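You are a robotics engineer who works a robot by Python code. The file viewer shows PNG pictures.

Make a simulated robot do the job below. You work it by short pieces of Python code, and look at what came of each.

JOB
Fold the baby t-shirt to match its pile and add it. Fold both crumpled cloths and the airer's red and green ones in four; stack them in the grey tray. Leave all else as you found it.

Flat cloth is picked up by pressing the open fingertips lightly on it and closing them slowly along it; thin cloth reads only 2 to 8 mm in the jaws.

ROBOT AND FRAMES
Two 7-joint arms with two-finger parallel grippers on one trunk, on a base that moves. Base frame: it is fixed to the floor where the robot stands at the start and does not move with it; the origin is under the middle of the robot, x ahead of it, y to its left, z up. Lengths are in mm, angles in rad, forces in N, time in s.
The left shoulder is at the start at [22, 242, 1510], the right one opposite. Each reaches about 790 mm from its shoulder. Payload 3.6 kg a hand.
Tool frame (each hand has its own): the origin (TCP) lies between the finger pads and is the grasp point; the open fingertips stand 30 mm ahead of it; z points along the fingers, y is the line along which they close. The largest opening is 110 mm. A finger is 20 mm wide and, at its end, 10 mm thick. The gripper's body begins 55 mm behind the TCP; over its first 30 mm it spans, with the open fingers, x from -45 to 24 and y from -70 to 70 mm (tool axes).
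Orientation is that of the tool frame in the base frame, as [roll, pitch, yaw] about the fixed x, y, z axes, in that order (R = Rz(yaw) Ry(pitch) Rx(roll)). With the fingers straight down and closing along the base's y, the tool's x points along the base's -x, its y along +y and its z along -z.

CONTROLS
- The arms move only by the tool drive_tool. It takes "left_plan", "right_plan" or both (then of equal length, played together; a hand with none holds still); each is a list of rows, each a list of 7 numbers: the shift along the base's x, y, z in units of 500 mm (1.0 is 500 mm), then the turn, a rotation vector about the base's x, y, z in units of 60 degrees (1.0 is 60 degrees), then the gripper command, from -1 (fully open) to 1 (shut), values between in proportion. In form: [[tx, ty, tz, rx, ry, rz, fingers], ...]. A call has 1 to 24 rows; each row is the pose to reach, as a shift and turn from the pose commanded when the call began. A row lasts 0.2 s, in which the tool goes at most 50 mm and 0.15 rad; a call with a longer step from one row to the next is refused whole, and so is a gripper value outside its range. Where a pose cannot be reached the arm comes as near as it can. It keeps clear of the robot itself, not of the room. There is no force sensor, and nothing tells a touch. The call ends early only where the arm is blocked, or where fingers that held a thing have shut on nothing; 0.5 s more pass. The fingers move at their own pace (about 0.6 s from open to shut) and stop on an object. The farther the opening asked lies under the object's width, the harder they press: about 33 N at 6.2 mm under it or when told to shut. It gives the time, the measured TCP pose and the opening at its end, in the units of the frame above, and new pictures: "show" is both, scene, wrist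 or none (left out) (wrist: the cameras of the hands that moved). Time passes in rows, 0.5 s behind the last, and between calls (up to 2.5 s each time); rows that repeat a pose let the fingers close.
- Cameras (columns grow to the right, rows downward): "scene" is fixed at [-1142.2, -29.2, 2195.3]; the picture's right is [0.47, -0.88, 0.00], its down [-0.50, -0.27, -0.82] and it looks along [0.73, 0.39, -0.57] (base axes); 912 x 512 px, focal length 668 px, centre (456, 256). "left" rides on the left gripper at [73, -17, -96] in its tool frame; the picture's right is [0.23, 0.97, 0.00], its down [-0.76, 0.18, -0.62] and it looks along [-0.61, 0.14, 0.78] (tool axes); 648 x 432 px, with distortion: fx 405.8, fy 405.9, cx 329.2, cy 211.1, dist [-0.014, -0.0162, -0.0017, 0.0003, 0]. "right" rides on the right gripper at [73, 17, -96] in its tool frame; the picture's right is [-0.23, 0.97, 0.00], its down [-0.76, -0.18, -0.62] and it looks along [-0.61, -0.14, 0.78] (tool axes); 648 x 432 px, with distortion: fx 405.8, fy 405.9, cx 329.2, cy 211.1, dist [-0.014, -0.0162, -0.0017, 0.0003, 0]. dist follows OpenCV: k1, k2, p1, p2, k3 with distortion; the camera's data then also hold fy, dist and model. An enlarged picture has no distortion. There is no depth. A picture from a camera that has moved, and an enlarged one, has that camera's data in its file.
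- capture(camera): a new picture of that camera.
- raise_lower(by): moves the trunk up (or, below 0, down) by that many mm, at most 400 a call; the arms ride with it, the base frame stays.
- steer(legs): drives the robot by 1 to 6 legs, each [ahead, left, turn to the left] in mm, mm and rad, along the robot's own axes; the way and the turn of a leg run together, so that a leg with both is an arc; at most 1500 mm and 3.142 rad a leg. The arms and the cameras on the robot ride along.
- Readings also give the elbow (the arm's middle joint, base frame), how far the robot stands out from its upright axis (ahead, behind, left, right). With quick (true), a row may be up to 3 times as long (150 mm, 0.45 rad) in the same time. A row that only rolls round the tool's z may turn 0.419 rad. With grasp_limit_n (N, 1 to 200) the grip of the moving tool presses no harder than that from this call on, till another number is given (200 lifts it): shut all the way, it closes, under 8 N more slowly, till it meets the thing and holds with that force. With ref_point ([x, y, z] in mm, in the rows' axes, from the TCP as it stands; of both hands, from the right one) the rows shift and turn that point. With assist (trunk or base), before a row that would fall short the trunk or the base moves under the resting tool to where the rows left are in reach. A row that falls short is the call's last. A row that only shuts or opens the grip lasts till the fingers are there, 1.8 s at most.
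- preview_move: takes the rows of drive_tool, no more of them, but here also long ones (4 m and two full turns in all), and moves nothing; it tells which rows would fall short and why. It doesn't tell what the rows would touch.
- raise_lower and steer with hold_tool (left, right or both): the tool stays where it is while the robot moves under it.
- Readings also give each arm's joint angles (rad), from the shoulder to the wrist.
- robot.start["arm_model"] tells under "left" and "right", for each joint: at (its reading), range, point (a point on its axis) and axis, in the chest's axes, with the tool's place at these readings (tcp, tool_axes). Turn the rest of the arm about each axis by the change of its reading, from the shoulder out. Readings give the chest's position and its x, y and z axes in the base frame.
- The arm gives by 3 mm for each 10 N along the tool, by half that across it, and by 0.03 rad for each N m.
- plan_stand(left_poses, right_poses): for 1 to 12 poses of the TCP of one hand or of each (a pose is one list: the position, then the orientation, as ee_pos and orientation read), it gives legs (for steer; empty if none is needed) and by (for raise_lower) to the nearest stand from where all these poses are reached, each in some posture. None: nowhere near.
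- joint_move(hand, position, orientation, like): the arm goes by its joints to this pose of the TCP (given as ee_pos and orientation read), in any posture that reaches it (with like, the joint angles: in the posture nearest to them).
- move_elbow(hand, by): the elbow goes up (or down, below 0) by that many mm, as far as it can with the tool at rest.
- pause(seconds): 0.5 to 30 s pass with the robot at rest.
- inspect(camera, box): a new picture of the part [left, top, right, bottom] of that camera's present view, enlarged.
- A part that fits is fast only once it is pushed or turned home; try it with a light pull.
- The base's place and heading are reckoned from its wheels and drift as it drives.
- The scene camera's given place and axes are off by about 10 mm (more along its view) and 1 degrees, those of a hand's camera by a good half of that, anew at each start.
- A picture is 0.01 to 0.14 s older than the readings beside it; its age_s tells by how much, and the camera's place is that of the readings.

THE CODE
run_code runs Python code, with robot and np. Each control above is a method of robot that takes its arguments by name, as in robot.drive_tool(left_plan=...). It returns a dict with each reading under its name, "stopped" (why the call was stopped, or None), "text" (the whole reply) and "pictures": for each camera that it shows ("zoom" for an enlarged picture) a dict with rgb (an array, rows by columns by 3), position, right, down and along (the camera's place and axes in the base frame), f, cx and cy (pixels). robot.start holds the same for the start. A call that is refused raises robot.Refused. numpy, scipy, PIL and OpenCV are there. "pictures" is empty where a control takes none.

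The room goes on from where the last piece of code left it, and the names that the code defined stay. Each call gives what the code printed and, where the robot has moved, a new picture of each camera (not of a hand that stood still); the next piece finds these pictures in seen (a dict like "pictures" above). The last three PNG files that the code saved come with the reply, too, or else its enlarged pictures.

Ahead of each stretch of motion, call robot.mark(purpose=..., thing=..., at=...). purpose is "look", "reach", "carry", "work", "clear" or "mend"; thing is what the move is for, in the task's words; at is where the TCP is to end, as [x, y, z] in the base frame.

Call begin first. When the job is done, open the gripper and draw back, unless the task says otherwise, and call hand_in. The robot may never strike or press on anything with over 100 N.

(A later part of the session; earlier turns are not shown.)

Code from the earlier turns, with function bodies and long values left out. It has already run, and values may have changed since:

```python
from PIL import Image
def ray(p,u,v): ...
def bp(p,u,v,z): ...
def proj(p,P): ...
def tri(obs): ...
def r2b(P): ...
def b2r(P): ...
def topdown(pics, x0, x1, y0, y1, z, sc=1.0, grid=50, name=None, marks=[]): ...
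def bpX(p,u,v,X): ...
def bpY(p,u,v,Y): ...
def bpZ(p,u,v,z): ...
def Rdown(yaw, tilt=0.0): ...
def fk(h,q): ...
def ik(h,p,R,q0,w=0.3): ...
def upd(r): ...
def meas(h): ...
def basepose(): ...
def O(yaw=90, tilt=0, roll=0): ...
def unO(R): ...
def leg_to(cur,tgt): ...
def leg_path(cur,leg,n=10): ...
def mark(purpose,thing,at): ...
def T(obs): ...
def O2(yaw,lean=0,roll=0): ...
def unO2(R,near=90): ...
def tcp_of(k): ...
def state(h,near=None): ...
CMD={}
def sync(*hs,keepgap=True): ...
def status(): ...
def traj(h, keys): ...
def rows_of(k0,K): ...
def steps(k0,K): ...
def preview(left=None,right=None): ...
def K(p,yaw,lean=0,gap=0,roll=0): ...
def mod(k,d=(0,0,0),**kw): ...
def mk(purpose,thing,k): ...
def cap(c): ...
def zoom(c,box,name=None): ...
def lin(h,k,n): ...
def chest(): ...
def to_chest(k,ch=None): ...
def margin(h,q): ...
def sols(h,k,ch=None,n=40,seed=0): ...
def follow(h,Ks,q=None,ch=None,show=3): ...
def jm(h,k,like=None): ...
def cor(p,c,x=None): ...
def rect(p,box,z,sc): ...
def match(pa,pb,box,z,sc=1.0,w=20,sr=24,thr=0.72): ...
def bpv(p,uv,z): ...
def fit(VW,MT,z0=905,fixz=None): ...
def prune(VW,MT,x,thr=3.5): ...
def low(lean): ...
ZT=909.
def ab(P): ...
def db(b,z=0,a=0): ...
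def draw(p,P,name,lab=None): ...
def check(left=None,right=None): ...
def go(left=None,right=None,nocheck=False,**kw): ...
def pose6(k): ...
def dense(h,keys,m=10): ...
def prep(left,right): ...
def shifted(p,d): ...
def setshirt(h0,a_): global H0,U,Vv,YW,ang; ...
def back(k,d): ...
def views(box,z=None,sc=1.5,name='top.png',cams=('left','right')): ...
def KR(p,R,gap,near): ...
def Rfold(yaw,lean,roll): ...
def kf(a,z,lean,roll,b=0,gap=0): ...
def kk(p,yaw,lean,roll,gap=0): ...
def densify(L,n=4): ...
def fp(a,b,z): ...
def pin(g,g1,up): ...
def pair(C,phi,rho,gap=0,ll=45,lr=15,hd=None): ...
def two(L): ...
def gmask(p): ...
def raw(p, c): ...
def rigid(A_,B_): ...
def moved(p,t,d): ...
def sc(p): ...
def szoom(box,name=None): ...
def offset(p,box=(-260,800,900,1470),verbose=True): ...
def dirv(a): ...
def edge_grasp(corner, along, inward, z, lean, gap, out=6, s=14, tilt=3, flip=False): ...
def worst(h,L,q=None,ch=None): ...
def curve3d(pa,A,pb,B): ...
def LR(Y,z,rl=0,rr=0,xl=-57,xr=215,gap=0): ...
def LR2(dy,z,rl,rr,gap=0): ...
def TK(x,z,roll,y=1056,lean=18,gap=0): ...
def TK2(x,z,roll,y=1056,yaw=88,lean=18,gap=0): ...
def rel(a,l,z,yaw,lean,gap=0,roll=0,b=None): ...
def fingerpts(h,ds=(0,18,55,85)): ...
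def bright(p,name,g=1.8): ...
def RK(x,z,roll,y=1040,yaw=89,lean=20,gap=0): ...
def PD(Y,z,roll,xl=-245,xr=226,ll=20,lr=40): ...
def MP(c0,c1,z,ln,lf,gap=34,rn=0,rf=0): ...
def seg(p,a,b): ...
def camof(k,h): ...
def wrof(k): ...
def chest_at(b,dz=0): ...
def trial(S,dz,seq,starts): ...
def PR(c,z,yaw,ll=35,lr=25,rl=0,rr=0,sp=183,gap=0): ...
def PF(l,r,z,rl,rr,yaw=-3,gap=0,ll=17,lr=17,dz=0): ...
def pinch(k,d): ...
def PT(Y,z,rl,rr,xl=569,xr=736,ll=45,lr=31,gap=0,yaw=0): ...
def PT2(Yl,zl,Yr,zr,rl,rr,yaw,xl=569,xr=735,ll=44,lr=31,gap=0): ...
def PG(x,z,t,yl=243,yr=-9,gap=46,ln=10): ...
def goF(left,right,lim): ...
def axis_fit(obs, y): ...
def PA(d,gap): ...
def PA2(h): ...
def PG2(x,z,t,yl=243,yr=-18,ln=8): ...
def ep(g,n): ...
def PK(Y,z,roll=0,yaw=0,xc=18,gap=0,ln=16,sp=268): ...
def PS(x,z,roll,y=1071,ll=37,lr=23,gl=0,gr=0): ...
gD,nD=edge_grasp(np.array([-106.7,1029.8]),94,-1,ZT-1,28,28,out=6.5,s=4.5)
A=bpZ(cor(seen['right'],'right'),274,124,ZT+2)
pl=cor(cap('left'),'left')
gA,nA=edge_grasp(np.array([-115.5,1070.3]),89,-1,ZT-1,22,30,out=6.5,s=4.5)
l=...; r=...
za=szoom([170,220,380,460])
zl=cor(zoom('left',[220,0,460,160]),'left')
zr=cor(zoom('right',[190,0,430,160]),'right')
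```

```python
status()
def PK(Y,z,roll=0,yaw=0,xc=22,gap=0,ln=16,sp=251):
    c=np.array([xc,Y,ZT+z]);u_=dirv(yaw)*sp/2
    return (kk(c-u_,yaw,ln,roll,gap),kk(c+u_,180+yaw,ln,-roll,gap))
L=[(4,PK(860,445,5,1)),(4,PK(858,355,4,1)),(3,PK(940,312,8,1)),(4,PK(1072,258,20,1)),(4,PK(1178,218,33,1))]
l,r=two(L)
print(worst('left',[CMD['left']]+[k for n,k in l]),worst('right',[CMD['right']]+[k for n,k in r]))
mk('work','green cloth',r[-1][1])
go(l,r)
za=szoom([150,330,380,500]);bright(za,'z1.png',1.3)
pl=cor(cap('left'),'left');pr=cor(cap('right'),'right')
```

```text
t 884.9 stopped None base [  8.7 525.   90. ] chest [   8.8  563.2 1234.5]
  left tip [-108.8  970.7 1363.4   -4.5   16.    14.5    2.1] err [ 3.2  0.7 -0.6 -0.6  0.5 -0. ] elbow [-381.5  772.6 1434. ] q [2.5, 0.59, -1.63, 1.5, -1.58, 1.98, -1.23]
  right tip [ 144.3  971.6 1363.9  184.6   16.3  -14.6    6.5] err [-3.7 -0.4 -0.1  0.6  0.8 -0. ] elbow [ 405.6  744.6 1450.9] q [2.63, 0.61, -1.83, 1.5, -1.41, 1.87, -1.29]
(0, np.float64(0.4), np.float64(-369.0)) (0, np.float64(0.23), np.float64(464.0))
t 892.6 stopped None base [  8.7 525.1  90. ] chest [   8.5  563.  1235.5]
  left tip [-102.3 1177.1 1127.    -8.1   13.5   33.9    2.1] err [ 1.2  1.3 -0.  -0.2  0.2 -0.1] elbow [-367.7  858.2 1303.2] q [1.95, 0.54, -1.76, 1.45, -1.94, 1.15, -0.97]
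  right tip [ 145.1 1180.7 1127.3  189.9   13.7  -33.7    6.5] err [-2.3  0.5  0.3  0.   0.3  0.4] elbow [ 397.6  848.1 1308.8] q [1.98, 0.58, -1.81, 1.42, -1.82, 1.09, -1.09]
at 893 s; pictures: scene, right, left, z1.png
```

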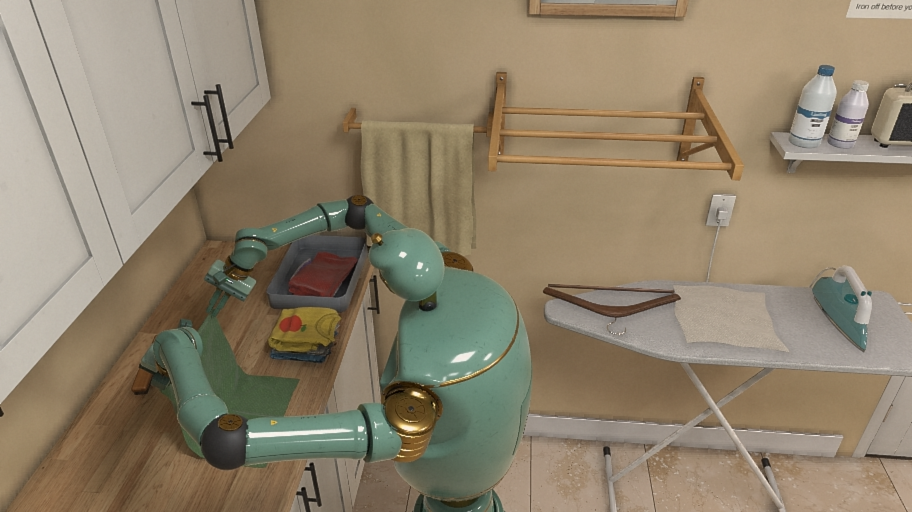

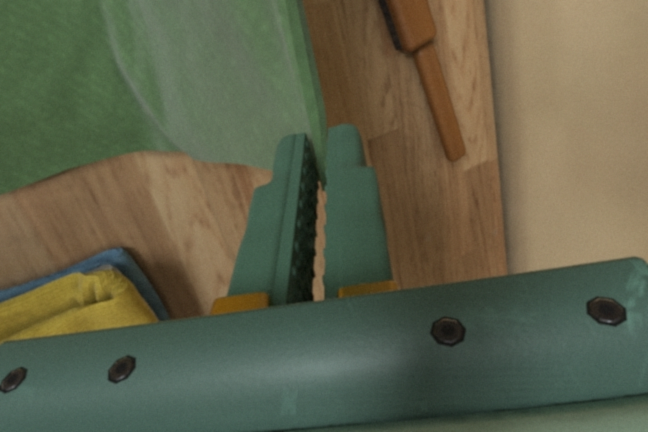

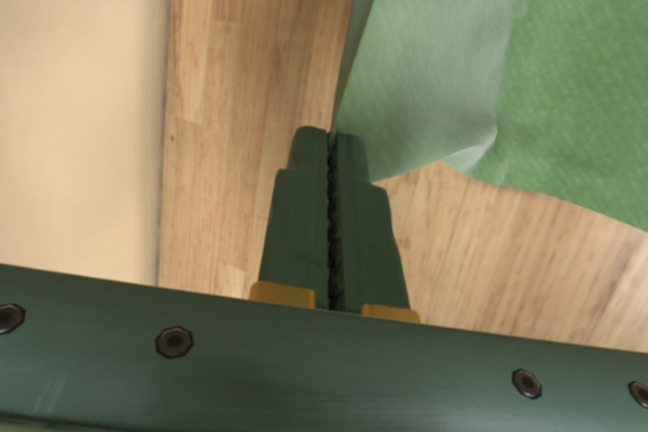

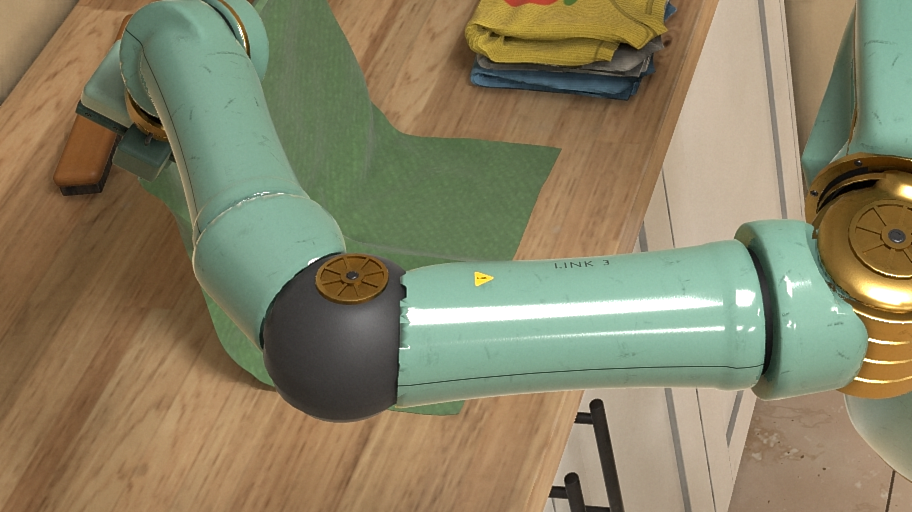

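```python
cl=bpZ(za,460,414,ZT+2)+[-17,-10,0];cr=bpZ(za,560,149,ZT+2)+[-17,5,0];print(cl,cr)
for uv in [(545,197),(647,230)]: print('L',uv,bpZ(pl,*uv,ZT+2).round())
for uv in [(0,194),(100,164)]: print('R',uv,bpZ(pr,*uv,ZT+2).round())
yc=(cl[1]+cr[1])/2+12;xc=(cl[0]+cr[0])/2;yw=np.degrees(np.arctan2(cr[1]-cl[1],cr[0]-cl[0]));print(xc,yc,yw)
L=[(3,PK(yc+155,176,30,yw*0.6,xc,sp=248)),(3,PK(yc+92,120,27,yw,xc,sp=248)),(3,PK(yc+42,62,24,yw,xc,sp=248))]
l,r=two(L)
print(worst('left',[CMD['left']]+[k for n,k in l]),worst('right',[CMD['right']]+[k for n,k in r]))
go(l,r)
P={c:cor(cap(c),c) for c in ('left','right')}
Image.fromarray(np.hstack([topdown([P['left']],-180,-20,930,1230,ZT+3,2.0),topdown([P['right']],50,210,930,1230,ZT+3,2.0)])).save('t2.png')
za=szoom([160,350,330,480]);bright(za,'z1.png',1.3)
```

```text
[-123.6  964.3  911. ] [161.7 988.4 911. ]
L (545, 197) [-134. 1096.  911.]
L (647, 230) [-133. 1027.  911.]
R (0, 194) [ 161. 1035.  911.]
R (100, 164) [ 159. 1101.  911.]
19.06098630268164 988.3646705204865 4.816654971370786
(0, np.float64(0.46), np.float64(-369.0)) (0, np.float64(0.57), np.float64(450.0))
t 895.5 stopped None base [  8.7 525.1  90. ] chest [   8.4  563.3 1235.9]
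  left tip [-104.8 1022.9  971.    -2.1   14.6   25.     2.1] err [-0.3  3.  -0.  -0.2  0.   0.2] elbow [-418.9  835.3 1247.1] q [1.77, 0.73, -1.91, 2.05, -2.38, 1.13, -0.35]
  right tip [ 141.5 1042.6  971.7  191.3   14.8  -24.8    6.5] err [-1.2  1.9  0.7 -0.2  0.2  0.1] elbow [ 447.4  824.6 1256.1] q [1.81, 0.76, -1.97, 1.94, -2.13, 0.95, -0.66]
at 896 s; pictures: scene, right, left, t2.png, z1.png
```

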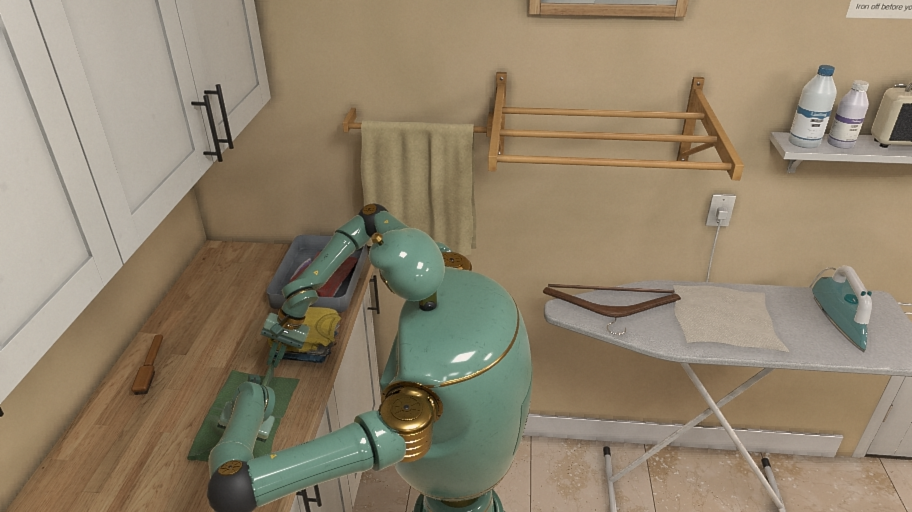

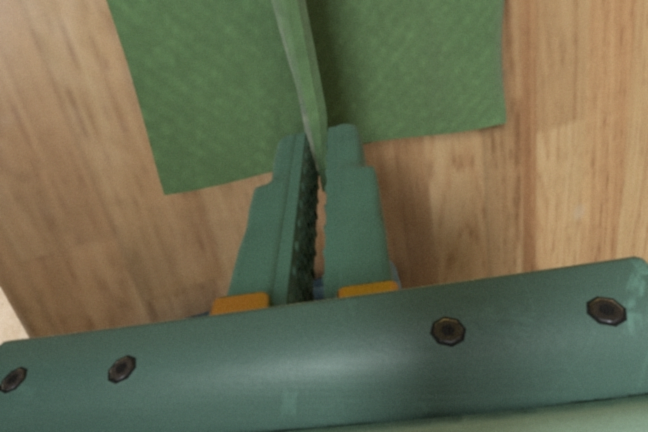

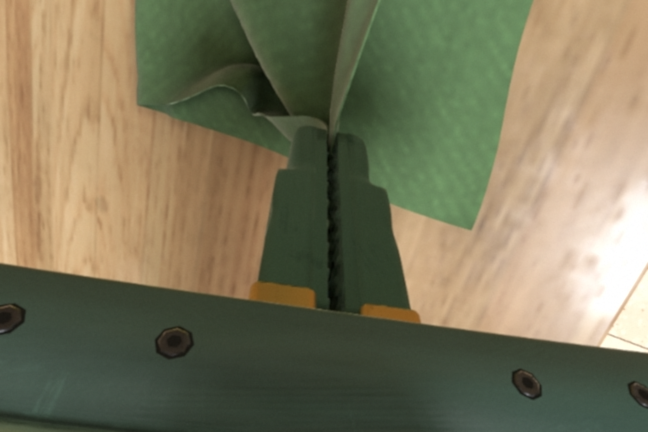

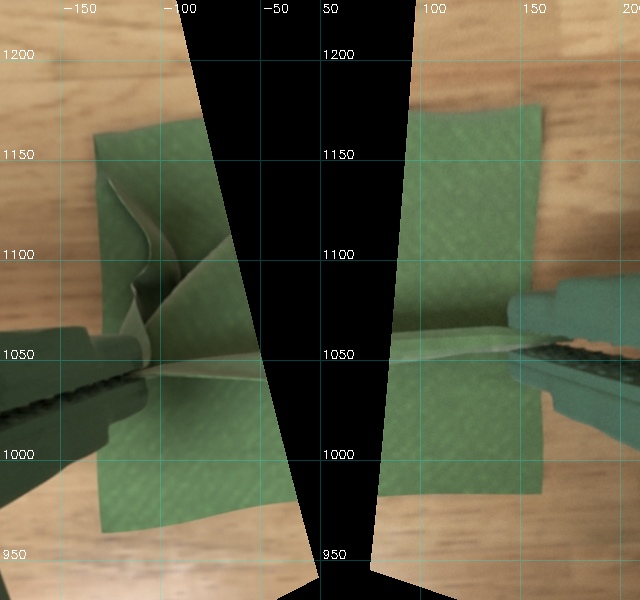

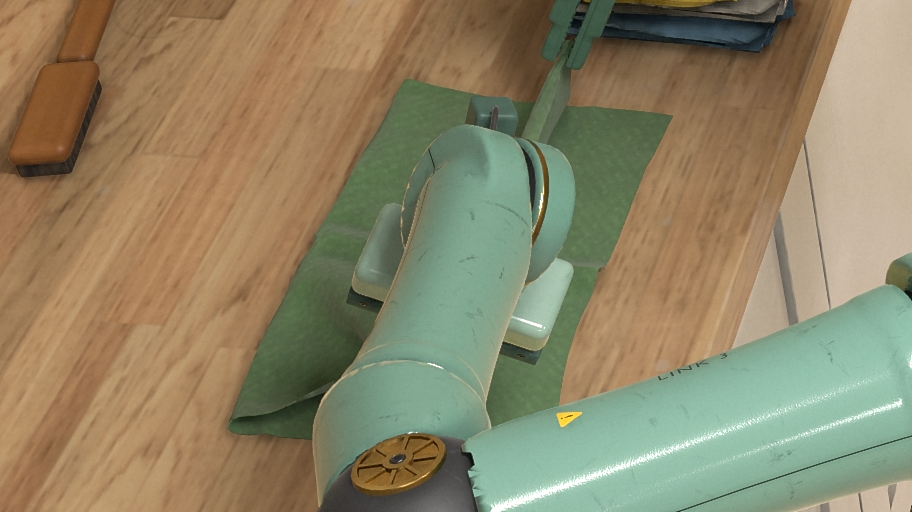

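```python
def PQ(l,r,z,roll,gap=0,ln=16):
    yaw=np.degrees(np.arctan2(r[1]-l[1],r[0]-l[0]))
    return (kk([l[0],l[1],ZT+z],yaw,ln,roll,gap),kk([r[0],r[1],ZT+z],180+yaw,ln,-roll,gap))
L=[(2,PQ((-104,994),(143,1014),36,23)),(3,PQ((-104,974),(143,994),13,22))]
l,r=two(L)
mk('work','green cloth',r[-1][1])
go(l,r,quiet=True)
L0,R0=CMD['left'].copy(),CMD['right'].copy()
l=[(2,mod(L0,(-6,-3,1),gap=18)),(2,mod(L0,(-40,-8,8),gap=20)),(4,kk([-135,975,ZT+95],20,20,8,30))]
r=[(2,mod(R0,(0,-3,1),gap=20)),(2,mod(back(R0,40),(8,-6,0),gap=22)),(4,kk([130,1050,ZT+140],142,18,-12,34))]
mk('clear','green cloth',l[-1][1])
go(l,r)
P={c:cor(cap(c),c) for c in ('left','right')}
Image.fromarray(np.hstack([topdown([P['left']],-190,20,930,1230,ZT+3,2.0),topdown([P['right']],-60,210,930,1230,ZT+3,2.0)])).save('t2.png')
za=szoom([160,350,330,480]);bright(za,'z1.png',1.3)
```

```text
t 899.5 stopped None base [  8.7 525.1  90. ] chest [   8.8  563.3 1234.7]
  left tip [-135.2  977.4 1003.4   17.1   19.8    8.5   30.7] err [-0.2  2.4 -0.6  0.   0.   0. ] elbow [-454.9  803.9 1257.7] q [1.83, 0.88, -1.83, 2.13, -2.07, 1.24, -0.29]
  right tip [ 129.9 1051.4 1048.2  145.8   17.8  -12.5   34.3] err [-0.1  1.4 -0.8 -0.1  0.2  0.1] elbow [ 411.8  843.1 1296.1] q [1.95, 0.63, -1.84, 1.87, -2.09, 1.38, -0.05]
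at 900 s; pictures: scene, right, left, t2.png, z1.png
```

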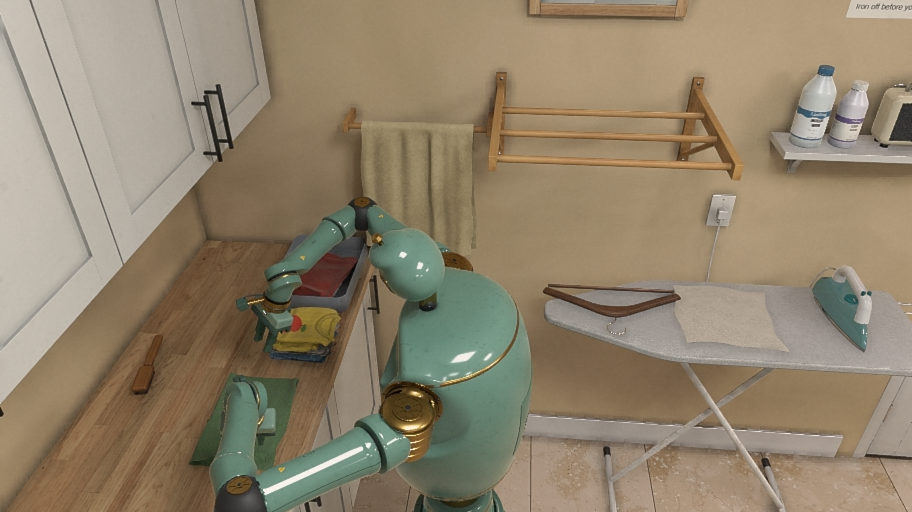

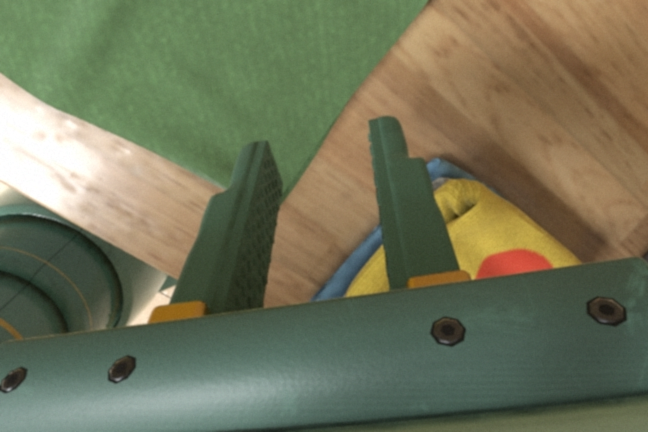

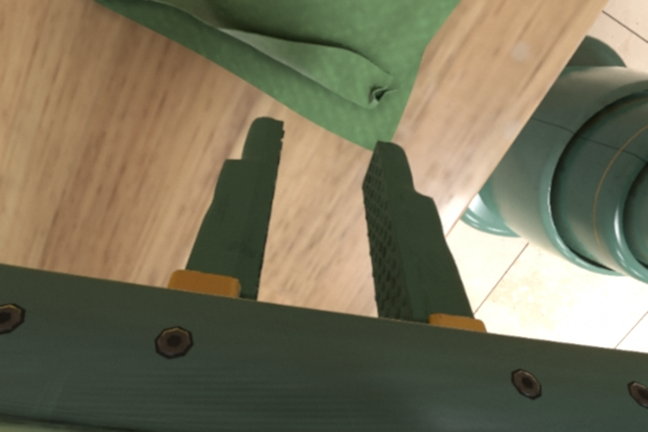

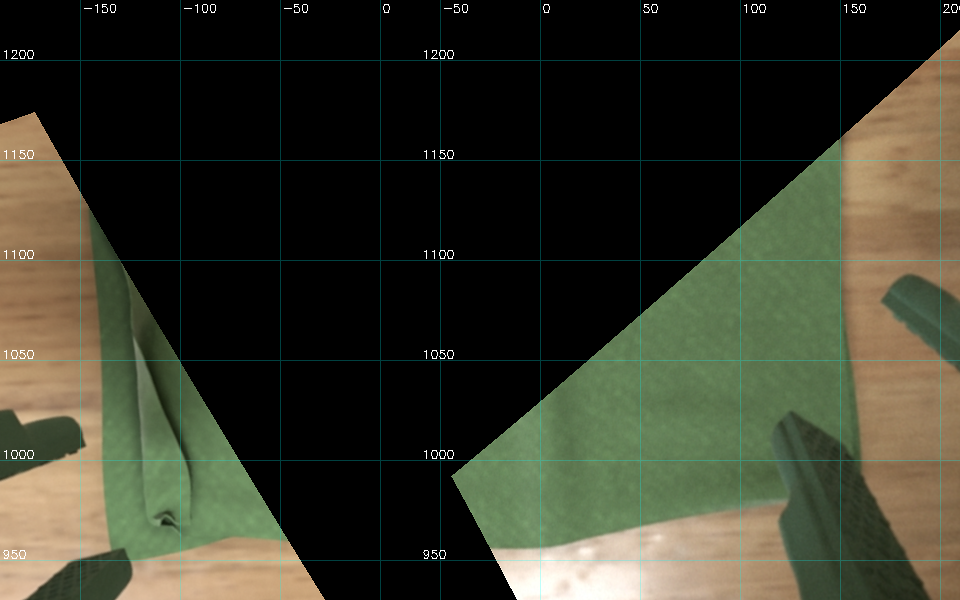

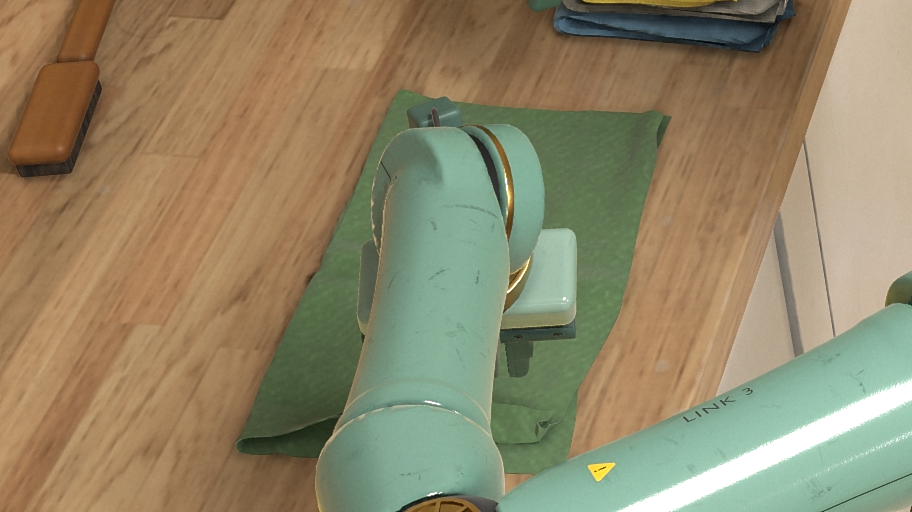

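```python
zl=cor(zoom('left',[200,0,440,160]),'left');bright(zl,'z2.png',1.3)
zs=szoom([225,440,290,480]);bright(zs,'z1.png',1.4)
```

```text
at 900 s; pictures: z2.png, z1.png
```

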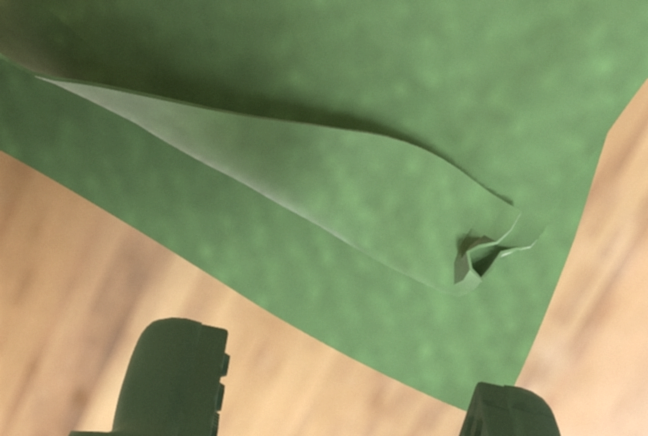

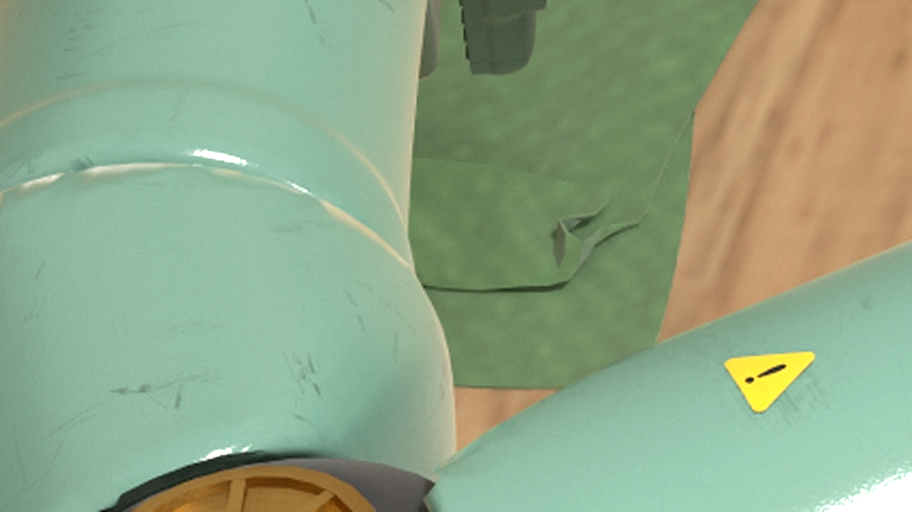

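```python
def S_(x,y,z,yaw=45): return kk([x,y,ZT+z],yaw,10,0,0)
path=[(3,S_(-92,1030,45,35)),(2,S_(-86,1038,8.5)),(4,S_(-130,1024,8.5)),(3,S_(-133,988,8)),(3,S_(-148,958,8)),(3,mod(kk([-130,965,ZT+85],62,22,0,30)))]
print(check(path,None))
mk('work','green cloth',path[-2][1])
go(path,None)
pl=cor(cap('left'),'left')
Image.fromarray(topdown([pl],-190,20,920,1130,ZT+3,3.0)).save('t3.png')
```

```text
every row is in reach
t 903.8 stopped None base [  8.7 525.1  90. ] chest [   8.8  563.4 1235.5]
  left tip [-130.8  967.6  993.5   61.9   22.2    0.    29.9] err [-0.8  2.6 -0.5 -0.1  0.2  0. ] elbow [-444.1  814.4 1245.2] q [1.76, 0.83, -1.79, 2.23, -2.35, 1.4, 0.59]
  right tip [ 129.8 1051.3 1047.8  145.9   17.7  -12.6   34.3] err [-0.2  1.3 -1.2  0.1  0.1  0. ] elbow [ 411.8  843.1 1296.1] q [1.94, 0.63, -1.84, 1.87, -2.09, 1.38, -0.05]
at 904 s; pictures: scene, left, t3.png
```

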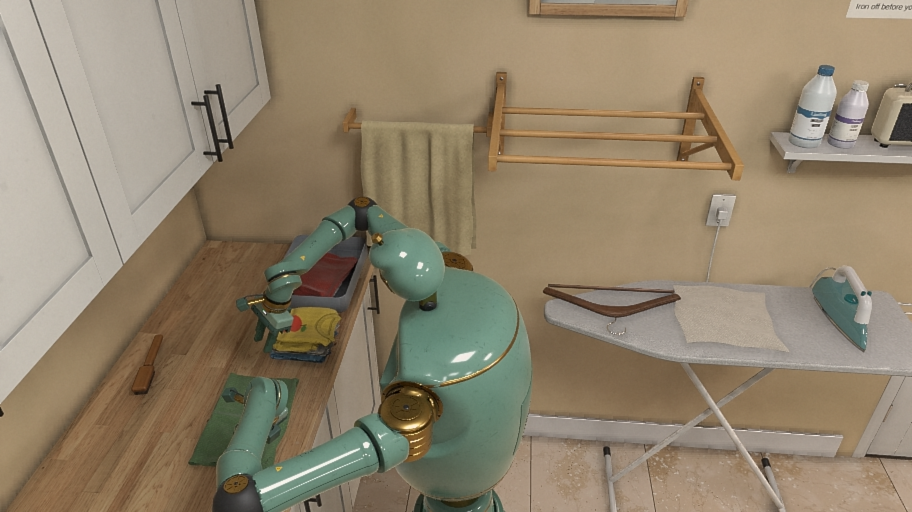

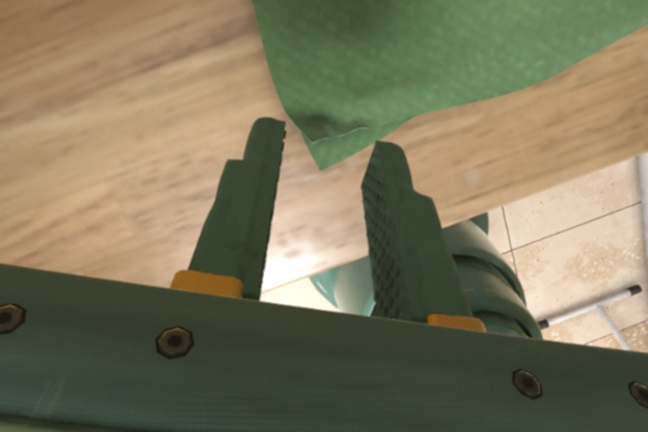

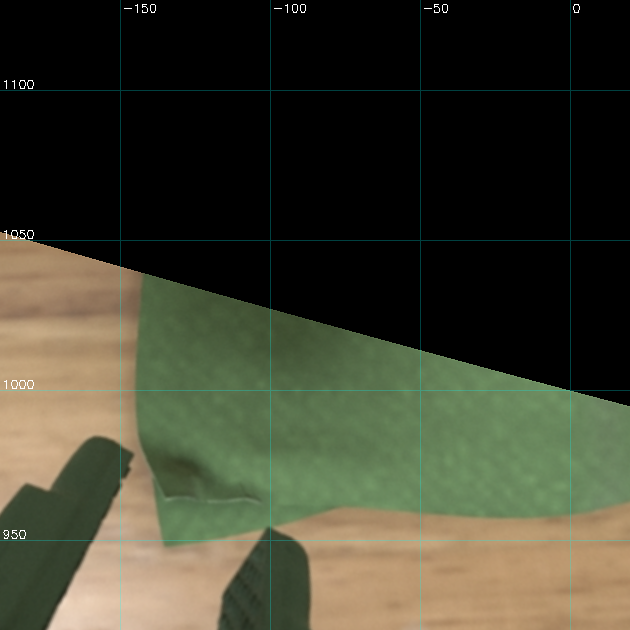

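```python
a,b=MP(np.array([9,996]),np.array([1,1146]),ZT-2,37,23,gap=46)
l=[(7,mod(a,(-2,-12,100)))];r=[(7,mod(b,(0,0,100)))]
print(check(l,r),worst('right',[CMD['right'],r[0][1],b]),worst('left',[CMD['left'],l[0][1],a]),seg(camof(a,'left'),wrof(b),np.array([225,885,1190.])))
mk('reach','green cloth',b)
go(l,r)
P={c:cor(cap(c),c) for c in ('left','right')}
Image.fromarray(np.hstack([topdown([P[c]],-180,200,920,1220,ZT+4,1.8) for c in ('left','right')])).save('t2.png')
```

```text
every row is in reach (0, np.float64(0.39), np.float64(412.0)) (0, np.float64(0.04), np.float64(-239.0)) 97.43898544849081
t 905.6 stopped None base [  8.7 525.1  90. ] chest [   8.8  563.8 1235.6]
  left tip [   6.2  993.3 1012.3   93.4   37.    -0.2   45.8] err [-0.4  1.4 -0.7  0.3  0.  -0.2] elbow [-258.7  891.9 1281. ] q [1.86, 0.17, -1.89, 2.0, -2.69, 1.77, 1.45]
  right tip [   0.4 1157.  1009.2   92.8   22.7    0.2   44.5] err [-0.1  1.8 -1.7 -0.2 -0.3  0.2] elbow [ 231.6  894.9 1245.9] q [1.74, 0.03, -1.75, 1.05, -2.19, 1.45, 0.62]
at 906 s; pictures: scene, right, left, t2.png
```

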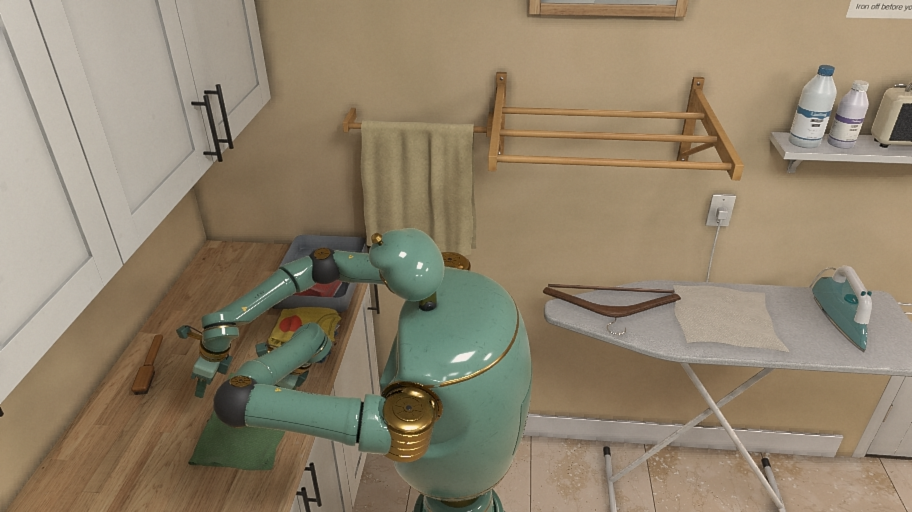

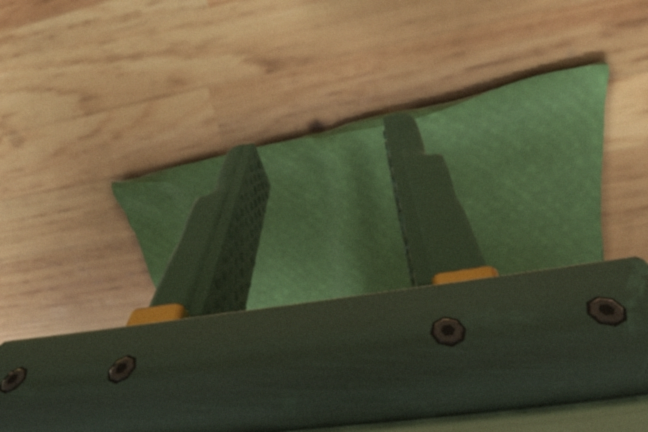

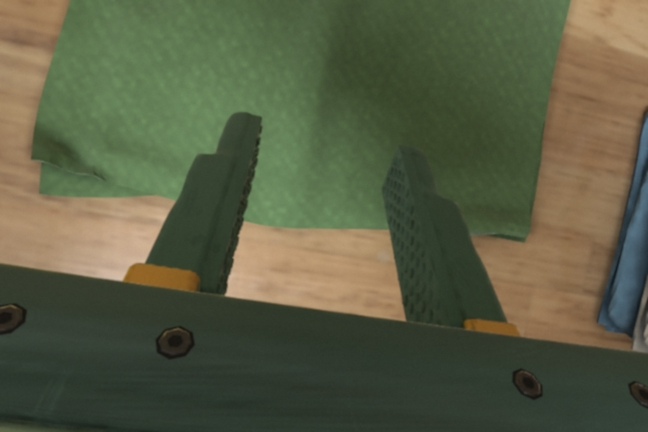

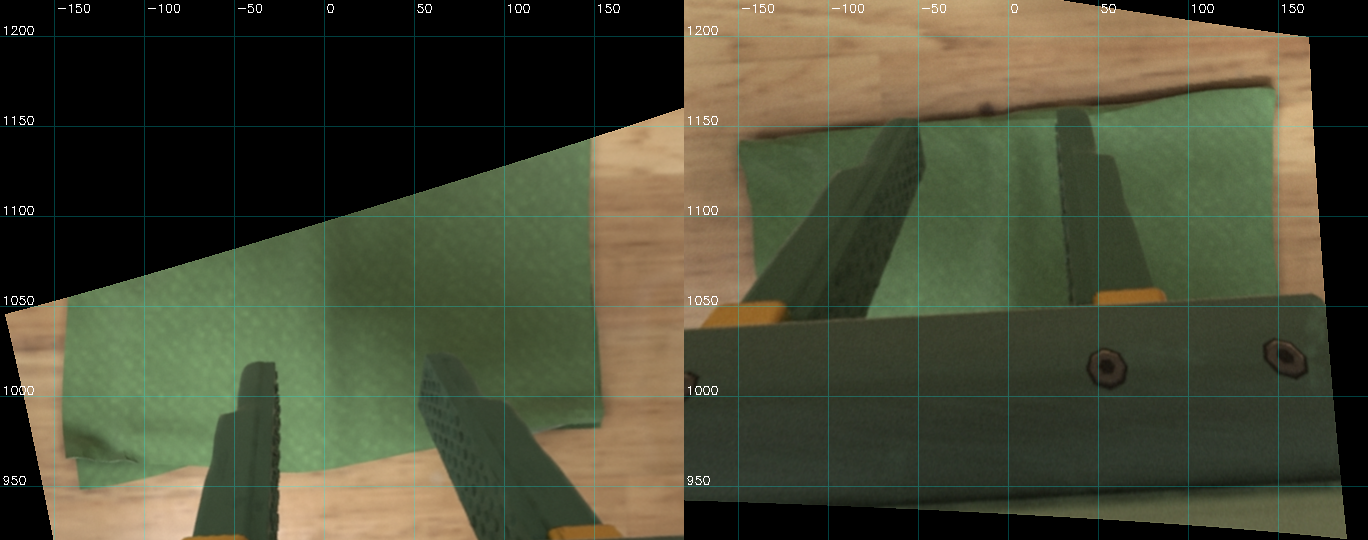

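```python
a,b=MP(np.array([8.5,991]),np.array([0,1141.5]),ZT-2,37,23,gap=46)
dv=-10*dirv(93)
l=[(3,mod(a,(0,0,22))),(2,a),(5,mod(a,dv,gap=0))];r=[(3,mod(b,(0,0,22))),(2,b),(5,mod(b,dv,gap=0))]
print(check(l,r),seg(camof(a,'left'),wrof(b),np.array([225,890,1195.])))
mk('work','green cloth',b)
go(l,r)
zl=cor(zoom('left',[220,70,440,270]),'left');zr=cor(zoom('right',[210,70,430,270]),'right')
Image.fromarray(np.clip(np.hstack([zl['rgb'],zr['rgb']])*1.5,0,255).astype(np.uint8)).save('lr.png')
```

```text
every row is in reach 98.64598407872461
t 908.5 stopped None base [  8.7 525.1  90. ] chest [   8.6  562.1 1235.9]
  left tip [  8.9 992.4 916.2  93.3  37.6  -0.5   3.1] err [ 0.4  3.4  3.2  0.1  0.6 -0.5] elbow [-232.6  897.2 1235.9] q [1.73, 0.08, -2.1, 1.9, -2.81, 1.6, 1.66]
  right tip [  -1.  1142.3  912.9   93.3   23.1    0.1    3.1] err [-1.   1.6  2.   0.   0.1  0.1] elbow [ 230.   891.1 1189.9] q [1.56, 0.02, -1.8, 1.06, -2.29, 1.3, 0.76]
at 909 s; pictures: scene, right, left, lr.png
```

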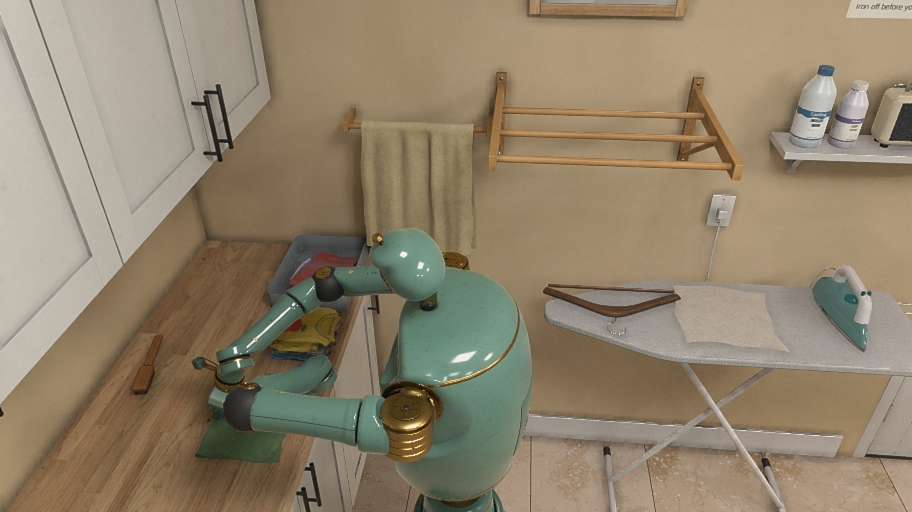

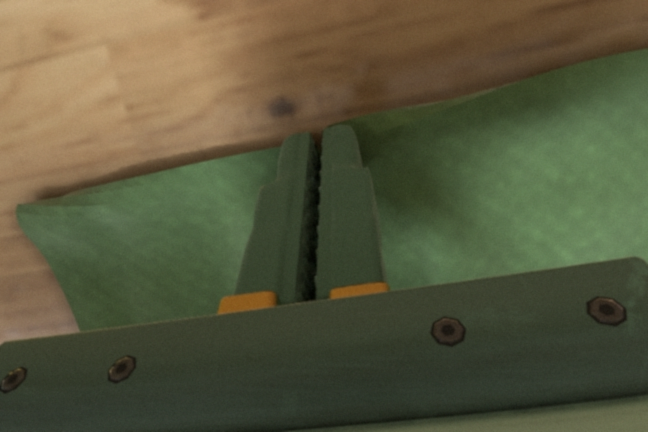

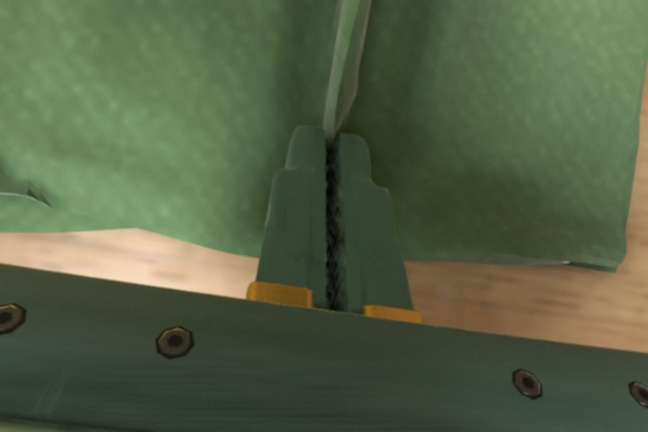

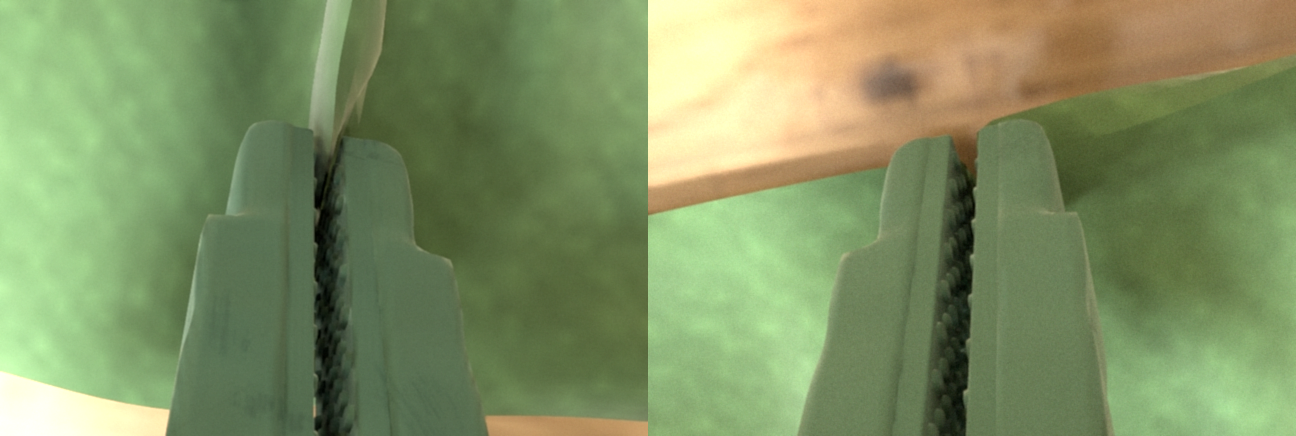

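```python
L0,R0=CMD['left'].copy(),CMD['right'].copy()
mk('work','green cloth',mod(R0,(0,0,170)))
go([(2,mod(L0,(0,0,25))),(7,mod(L0,(0,0,168)))],[(2,mod(R0,(0,0,25))),(7,mod(R0,(0,1,170)))])
za=szoom([150,350,330,470]);bright(za,'z1.png',1.4)
print(np.linalg.norm(CMD['left'][:3]-CMD['right'][:3]))
```

```text
t 910.8 stopped None base [  8.7 525.1  90. ] chest [   8.7  563.5 1235.5]
  left tip [   8.1  990.9 1079.7   93.4   36.7   -0.3    2.9] err [-0.5  1.9 -1.4  0.1 -0.3 -0.3] elbow [-260.5  875.3 1344. ] q [2.07, 0.18, -1.85, 2.01, -2.45, 1.71, 1.43]
  right tip [  -0.5 1142.7 1080.7   93.2   22.7    0.1    2.9] err [-0.5  1.  -0.2 -0.  -0.3  0.1] elbow [ 240.4  890.1 1290.1] q [1.88, 0.06, -1.73, 1.13, -2.13, 1.57, 0.58]
152.95699499978758
at 912 s; pictures: scene, right, left, z1.png
```

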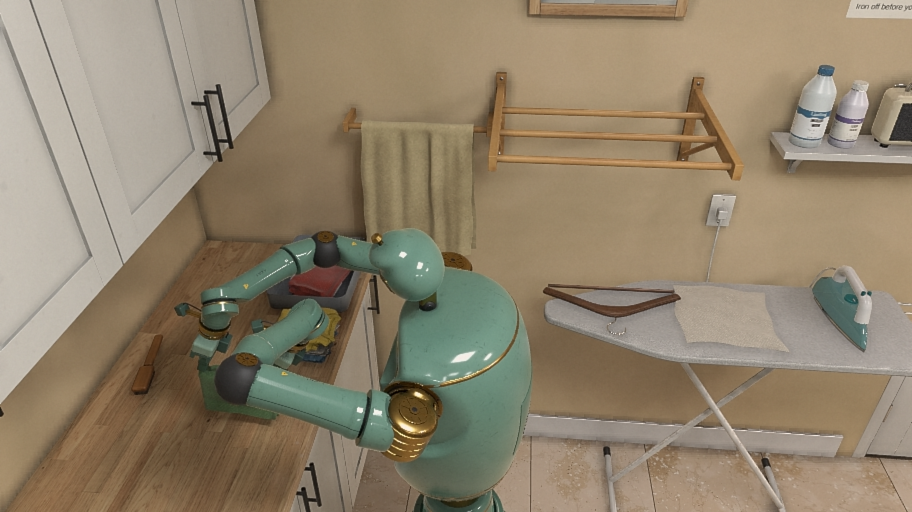

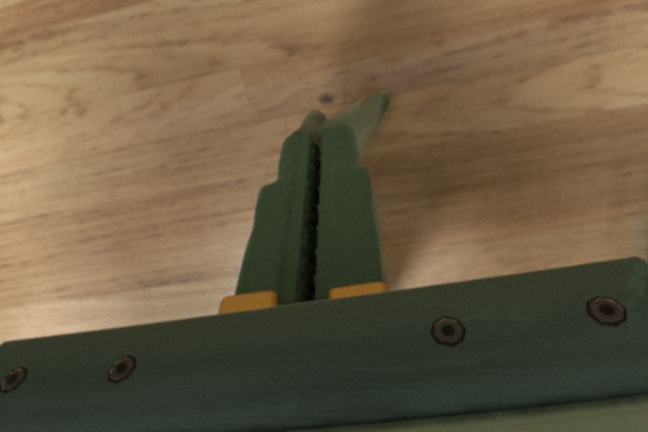

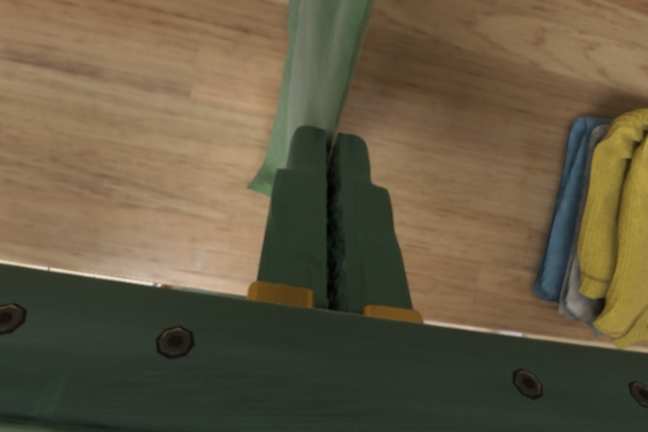

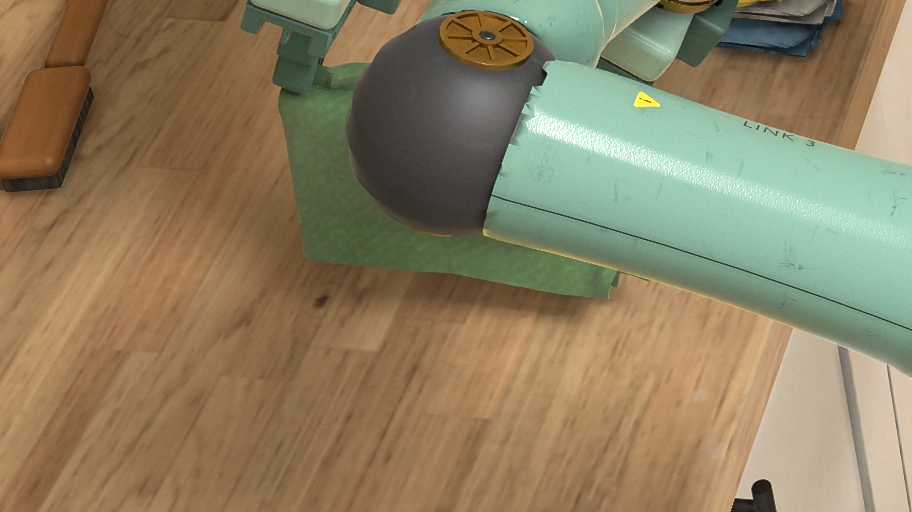

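```python
sp=153
L=[(4,PR((12,1062),228,82,38,24,0,0,sp)),(3,PR((30,1058),245,64,40,25,3,3,sp)),(3,PR((65,1058),252,47,42,27,8,8,sp)),(4,PR((108,1064),255,28,45,29,14,14,sp))]
l,r=two(L)
print(worst('left',[CMD['left']]+[k for n,k in l]),worst('right',[CMD['right']]+[k for n,k in r]),[round(seg(camof(s[0],'left'),wrof(s[1]),s[1][:3])) for n,s in L])
mark('carry','green cloth',[700,1000,990])
go(l,r)
if min(state('left')[6],state('right')[6])>1.5:
    leg=leg_to(basepose(),(138,562,66));print(leg)
    r_=robot.steer(legs=[[float(x) for x in leg]]);upd(r_);sync();CMD['left'][6]=0;CMD['right'][6]=0;status()
P={c:cor(cap(c),c) for c in ('left','right')}
Image.fromarray(np.hstack([topdown([P[c]],420,800,880,1220,ZT+50,1.6) for c in ('left','right')])).save('t2.png')
za=szoom([255,220,385,325]);bright(za,'z1.png',1.4)
```

```text
(0, np.float64(0.36), np.float64(-259.0)) (0, np.float64(0.46), np.float64(348.0)) [101, 102, 100, 100]
t 916.2 stopped None base [  8.7 525.1  90. ] chest [   8.8  563.8 1234.4]
  left tip [  40.2 1029.8 1162.9   14.4   43.2   19.4    2.9] err [-0.2  1.7 -1.1  0.  -0.1 -0. ] elbow [-360.1  853.5 1329.1] q [2.04, 0.51, -1.71, 1.97, -2.09, 0.99, 0.21]
  right tip [ 175.5 1101.3 1163.3   20.3   28.    15.9    2.9] err [-0.1  1.4 -0.7 -0.1 -0.  -0. ] elbow [ 346.5  853.5 1355.1] q [2.13, 0.4, -1.82, 1.56, -2.36, 1.99, 1.59]
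[63.45166571426326, -119.66535940966332, -0.4189116364730523]
t 918.5 stopped None base [136.6 562.3  67. ] chest [ 155.9  600.  1234.2]
  left tip [ 366.8 1017.4 1162.5   -8.4   43.3   19.4    2.9] err [0. 0. 0. 0. 0. 0.] elbow [ -71.2 1011.  1329.2] q [2.04, 0.51, -1.71, 1.97, -2.09, 0.99, 0.22]
  right tip [ 518.7 1030.2 1162.4   -2.5   28.    15.8    2.9] err [0. 0. 0. 0. 0. 0.] elbow [ 579.1  735.8 1355. ] q [2.13, 0.4, -1.82, 1.56, -2.36, 1.99, 1.58]
at 920 s; pictures: scene, right, left, t2.png, z1.png
```

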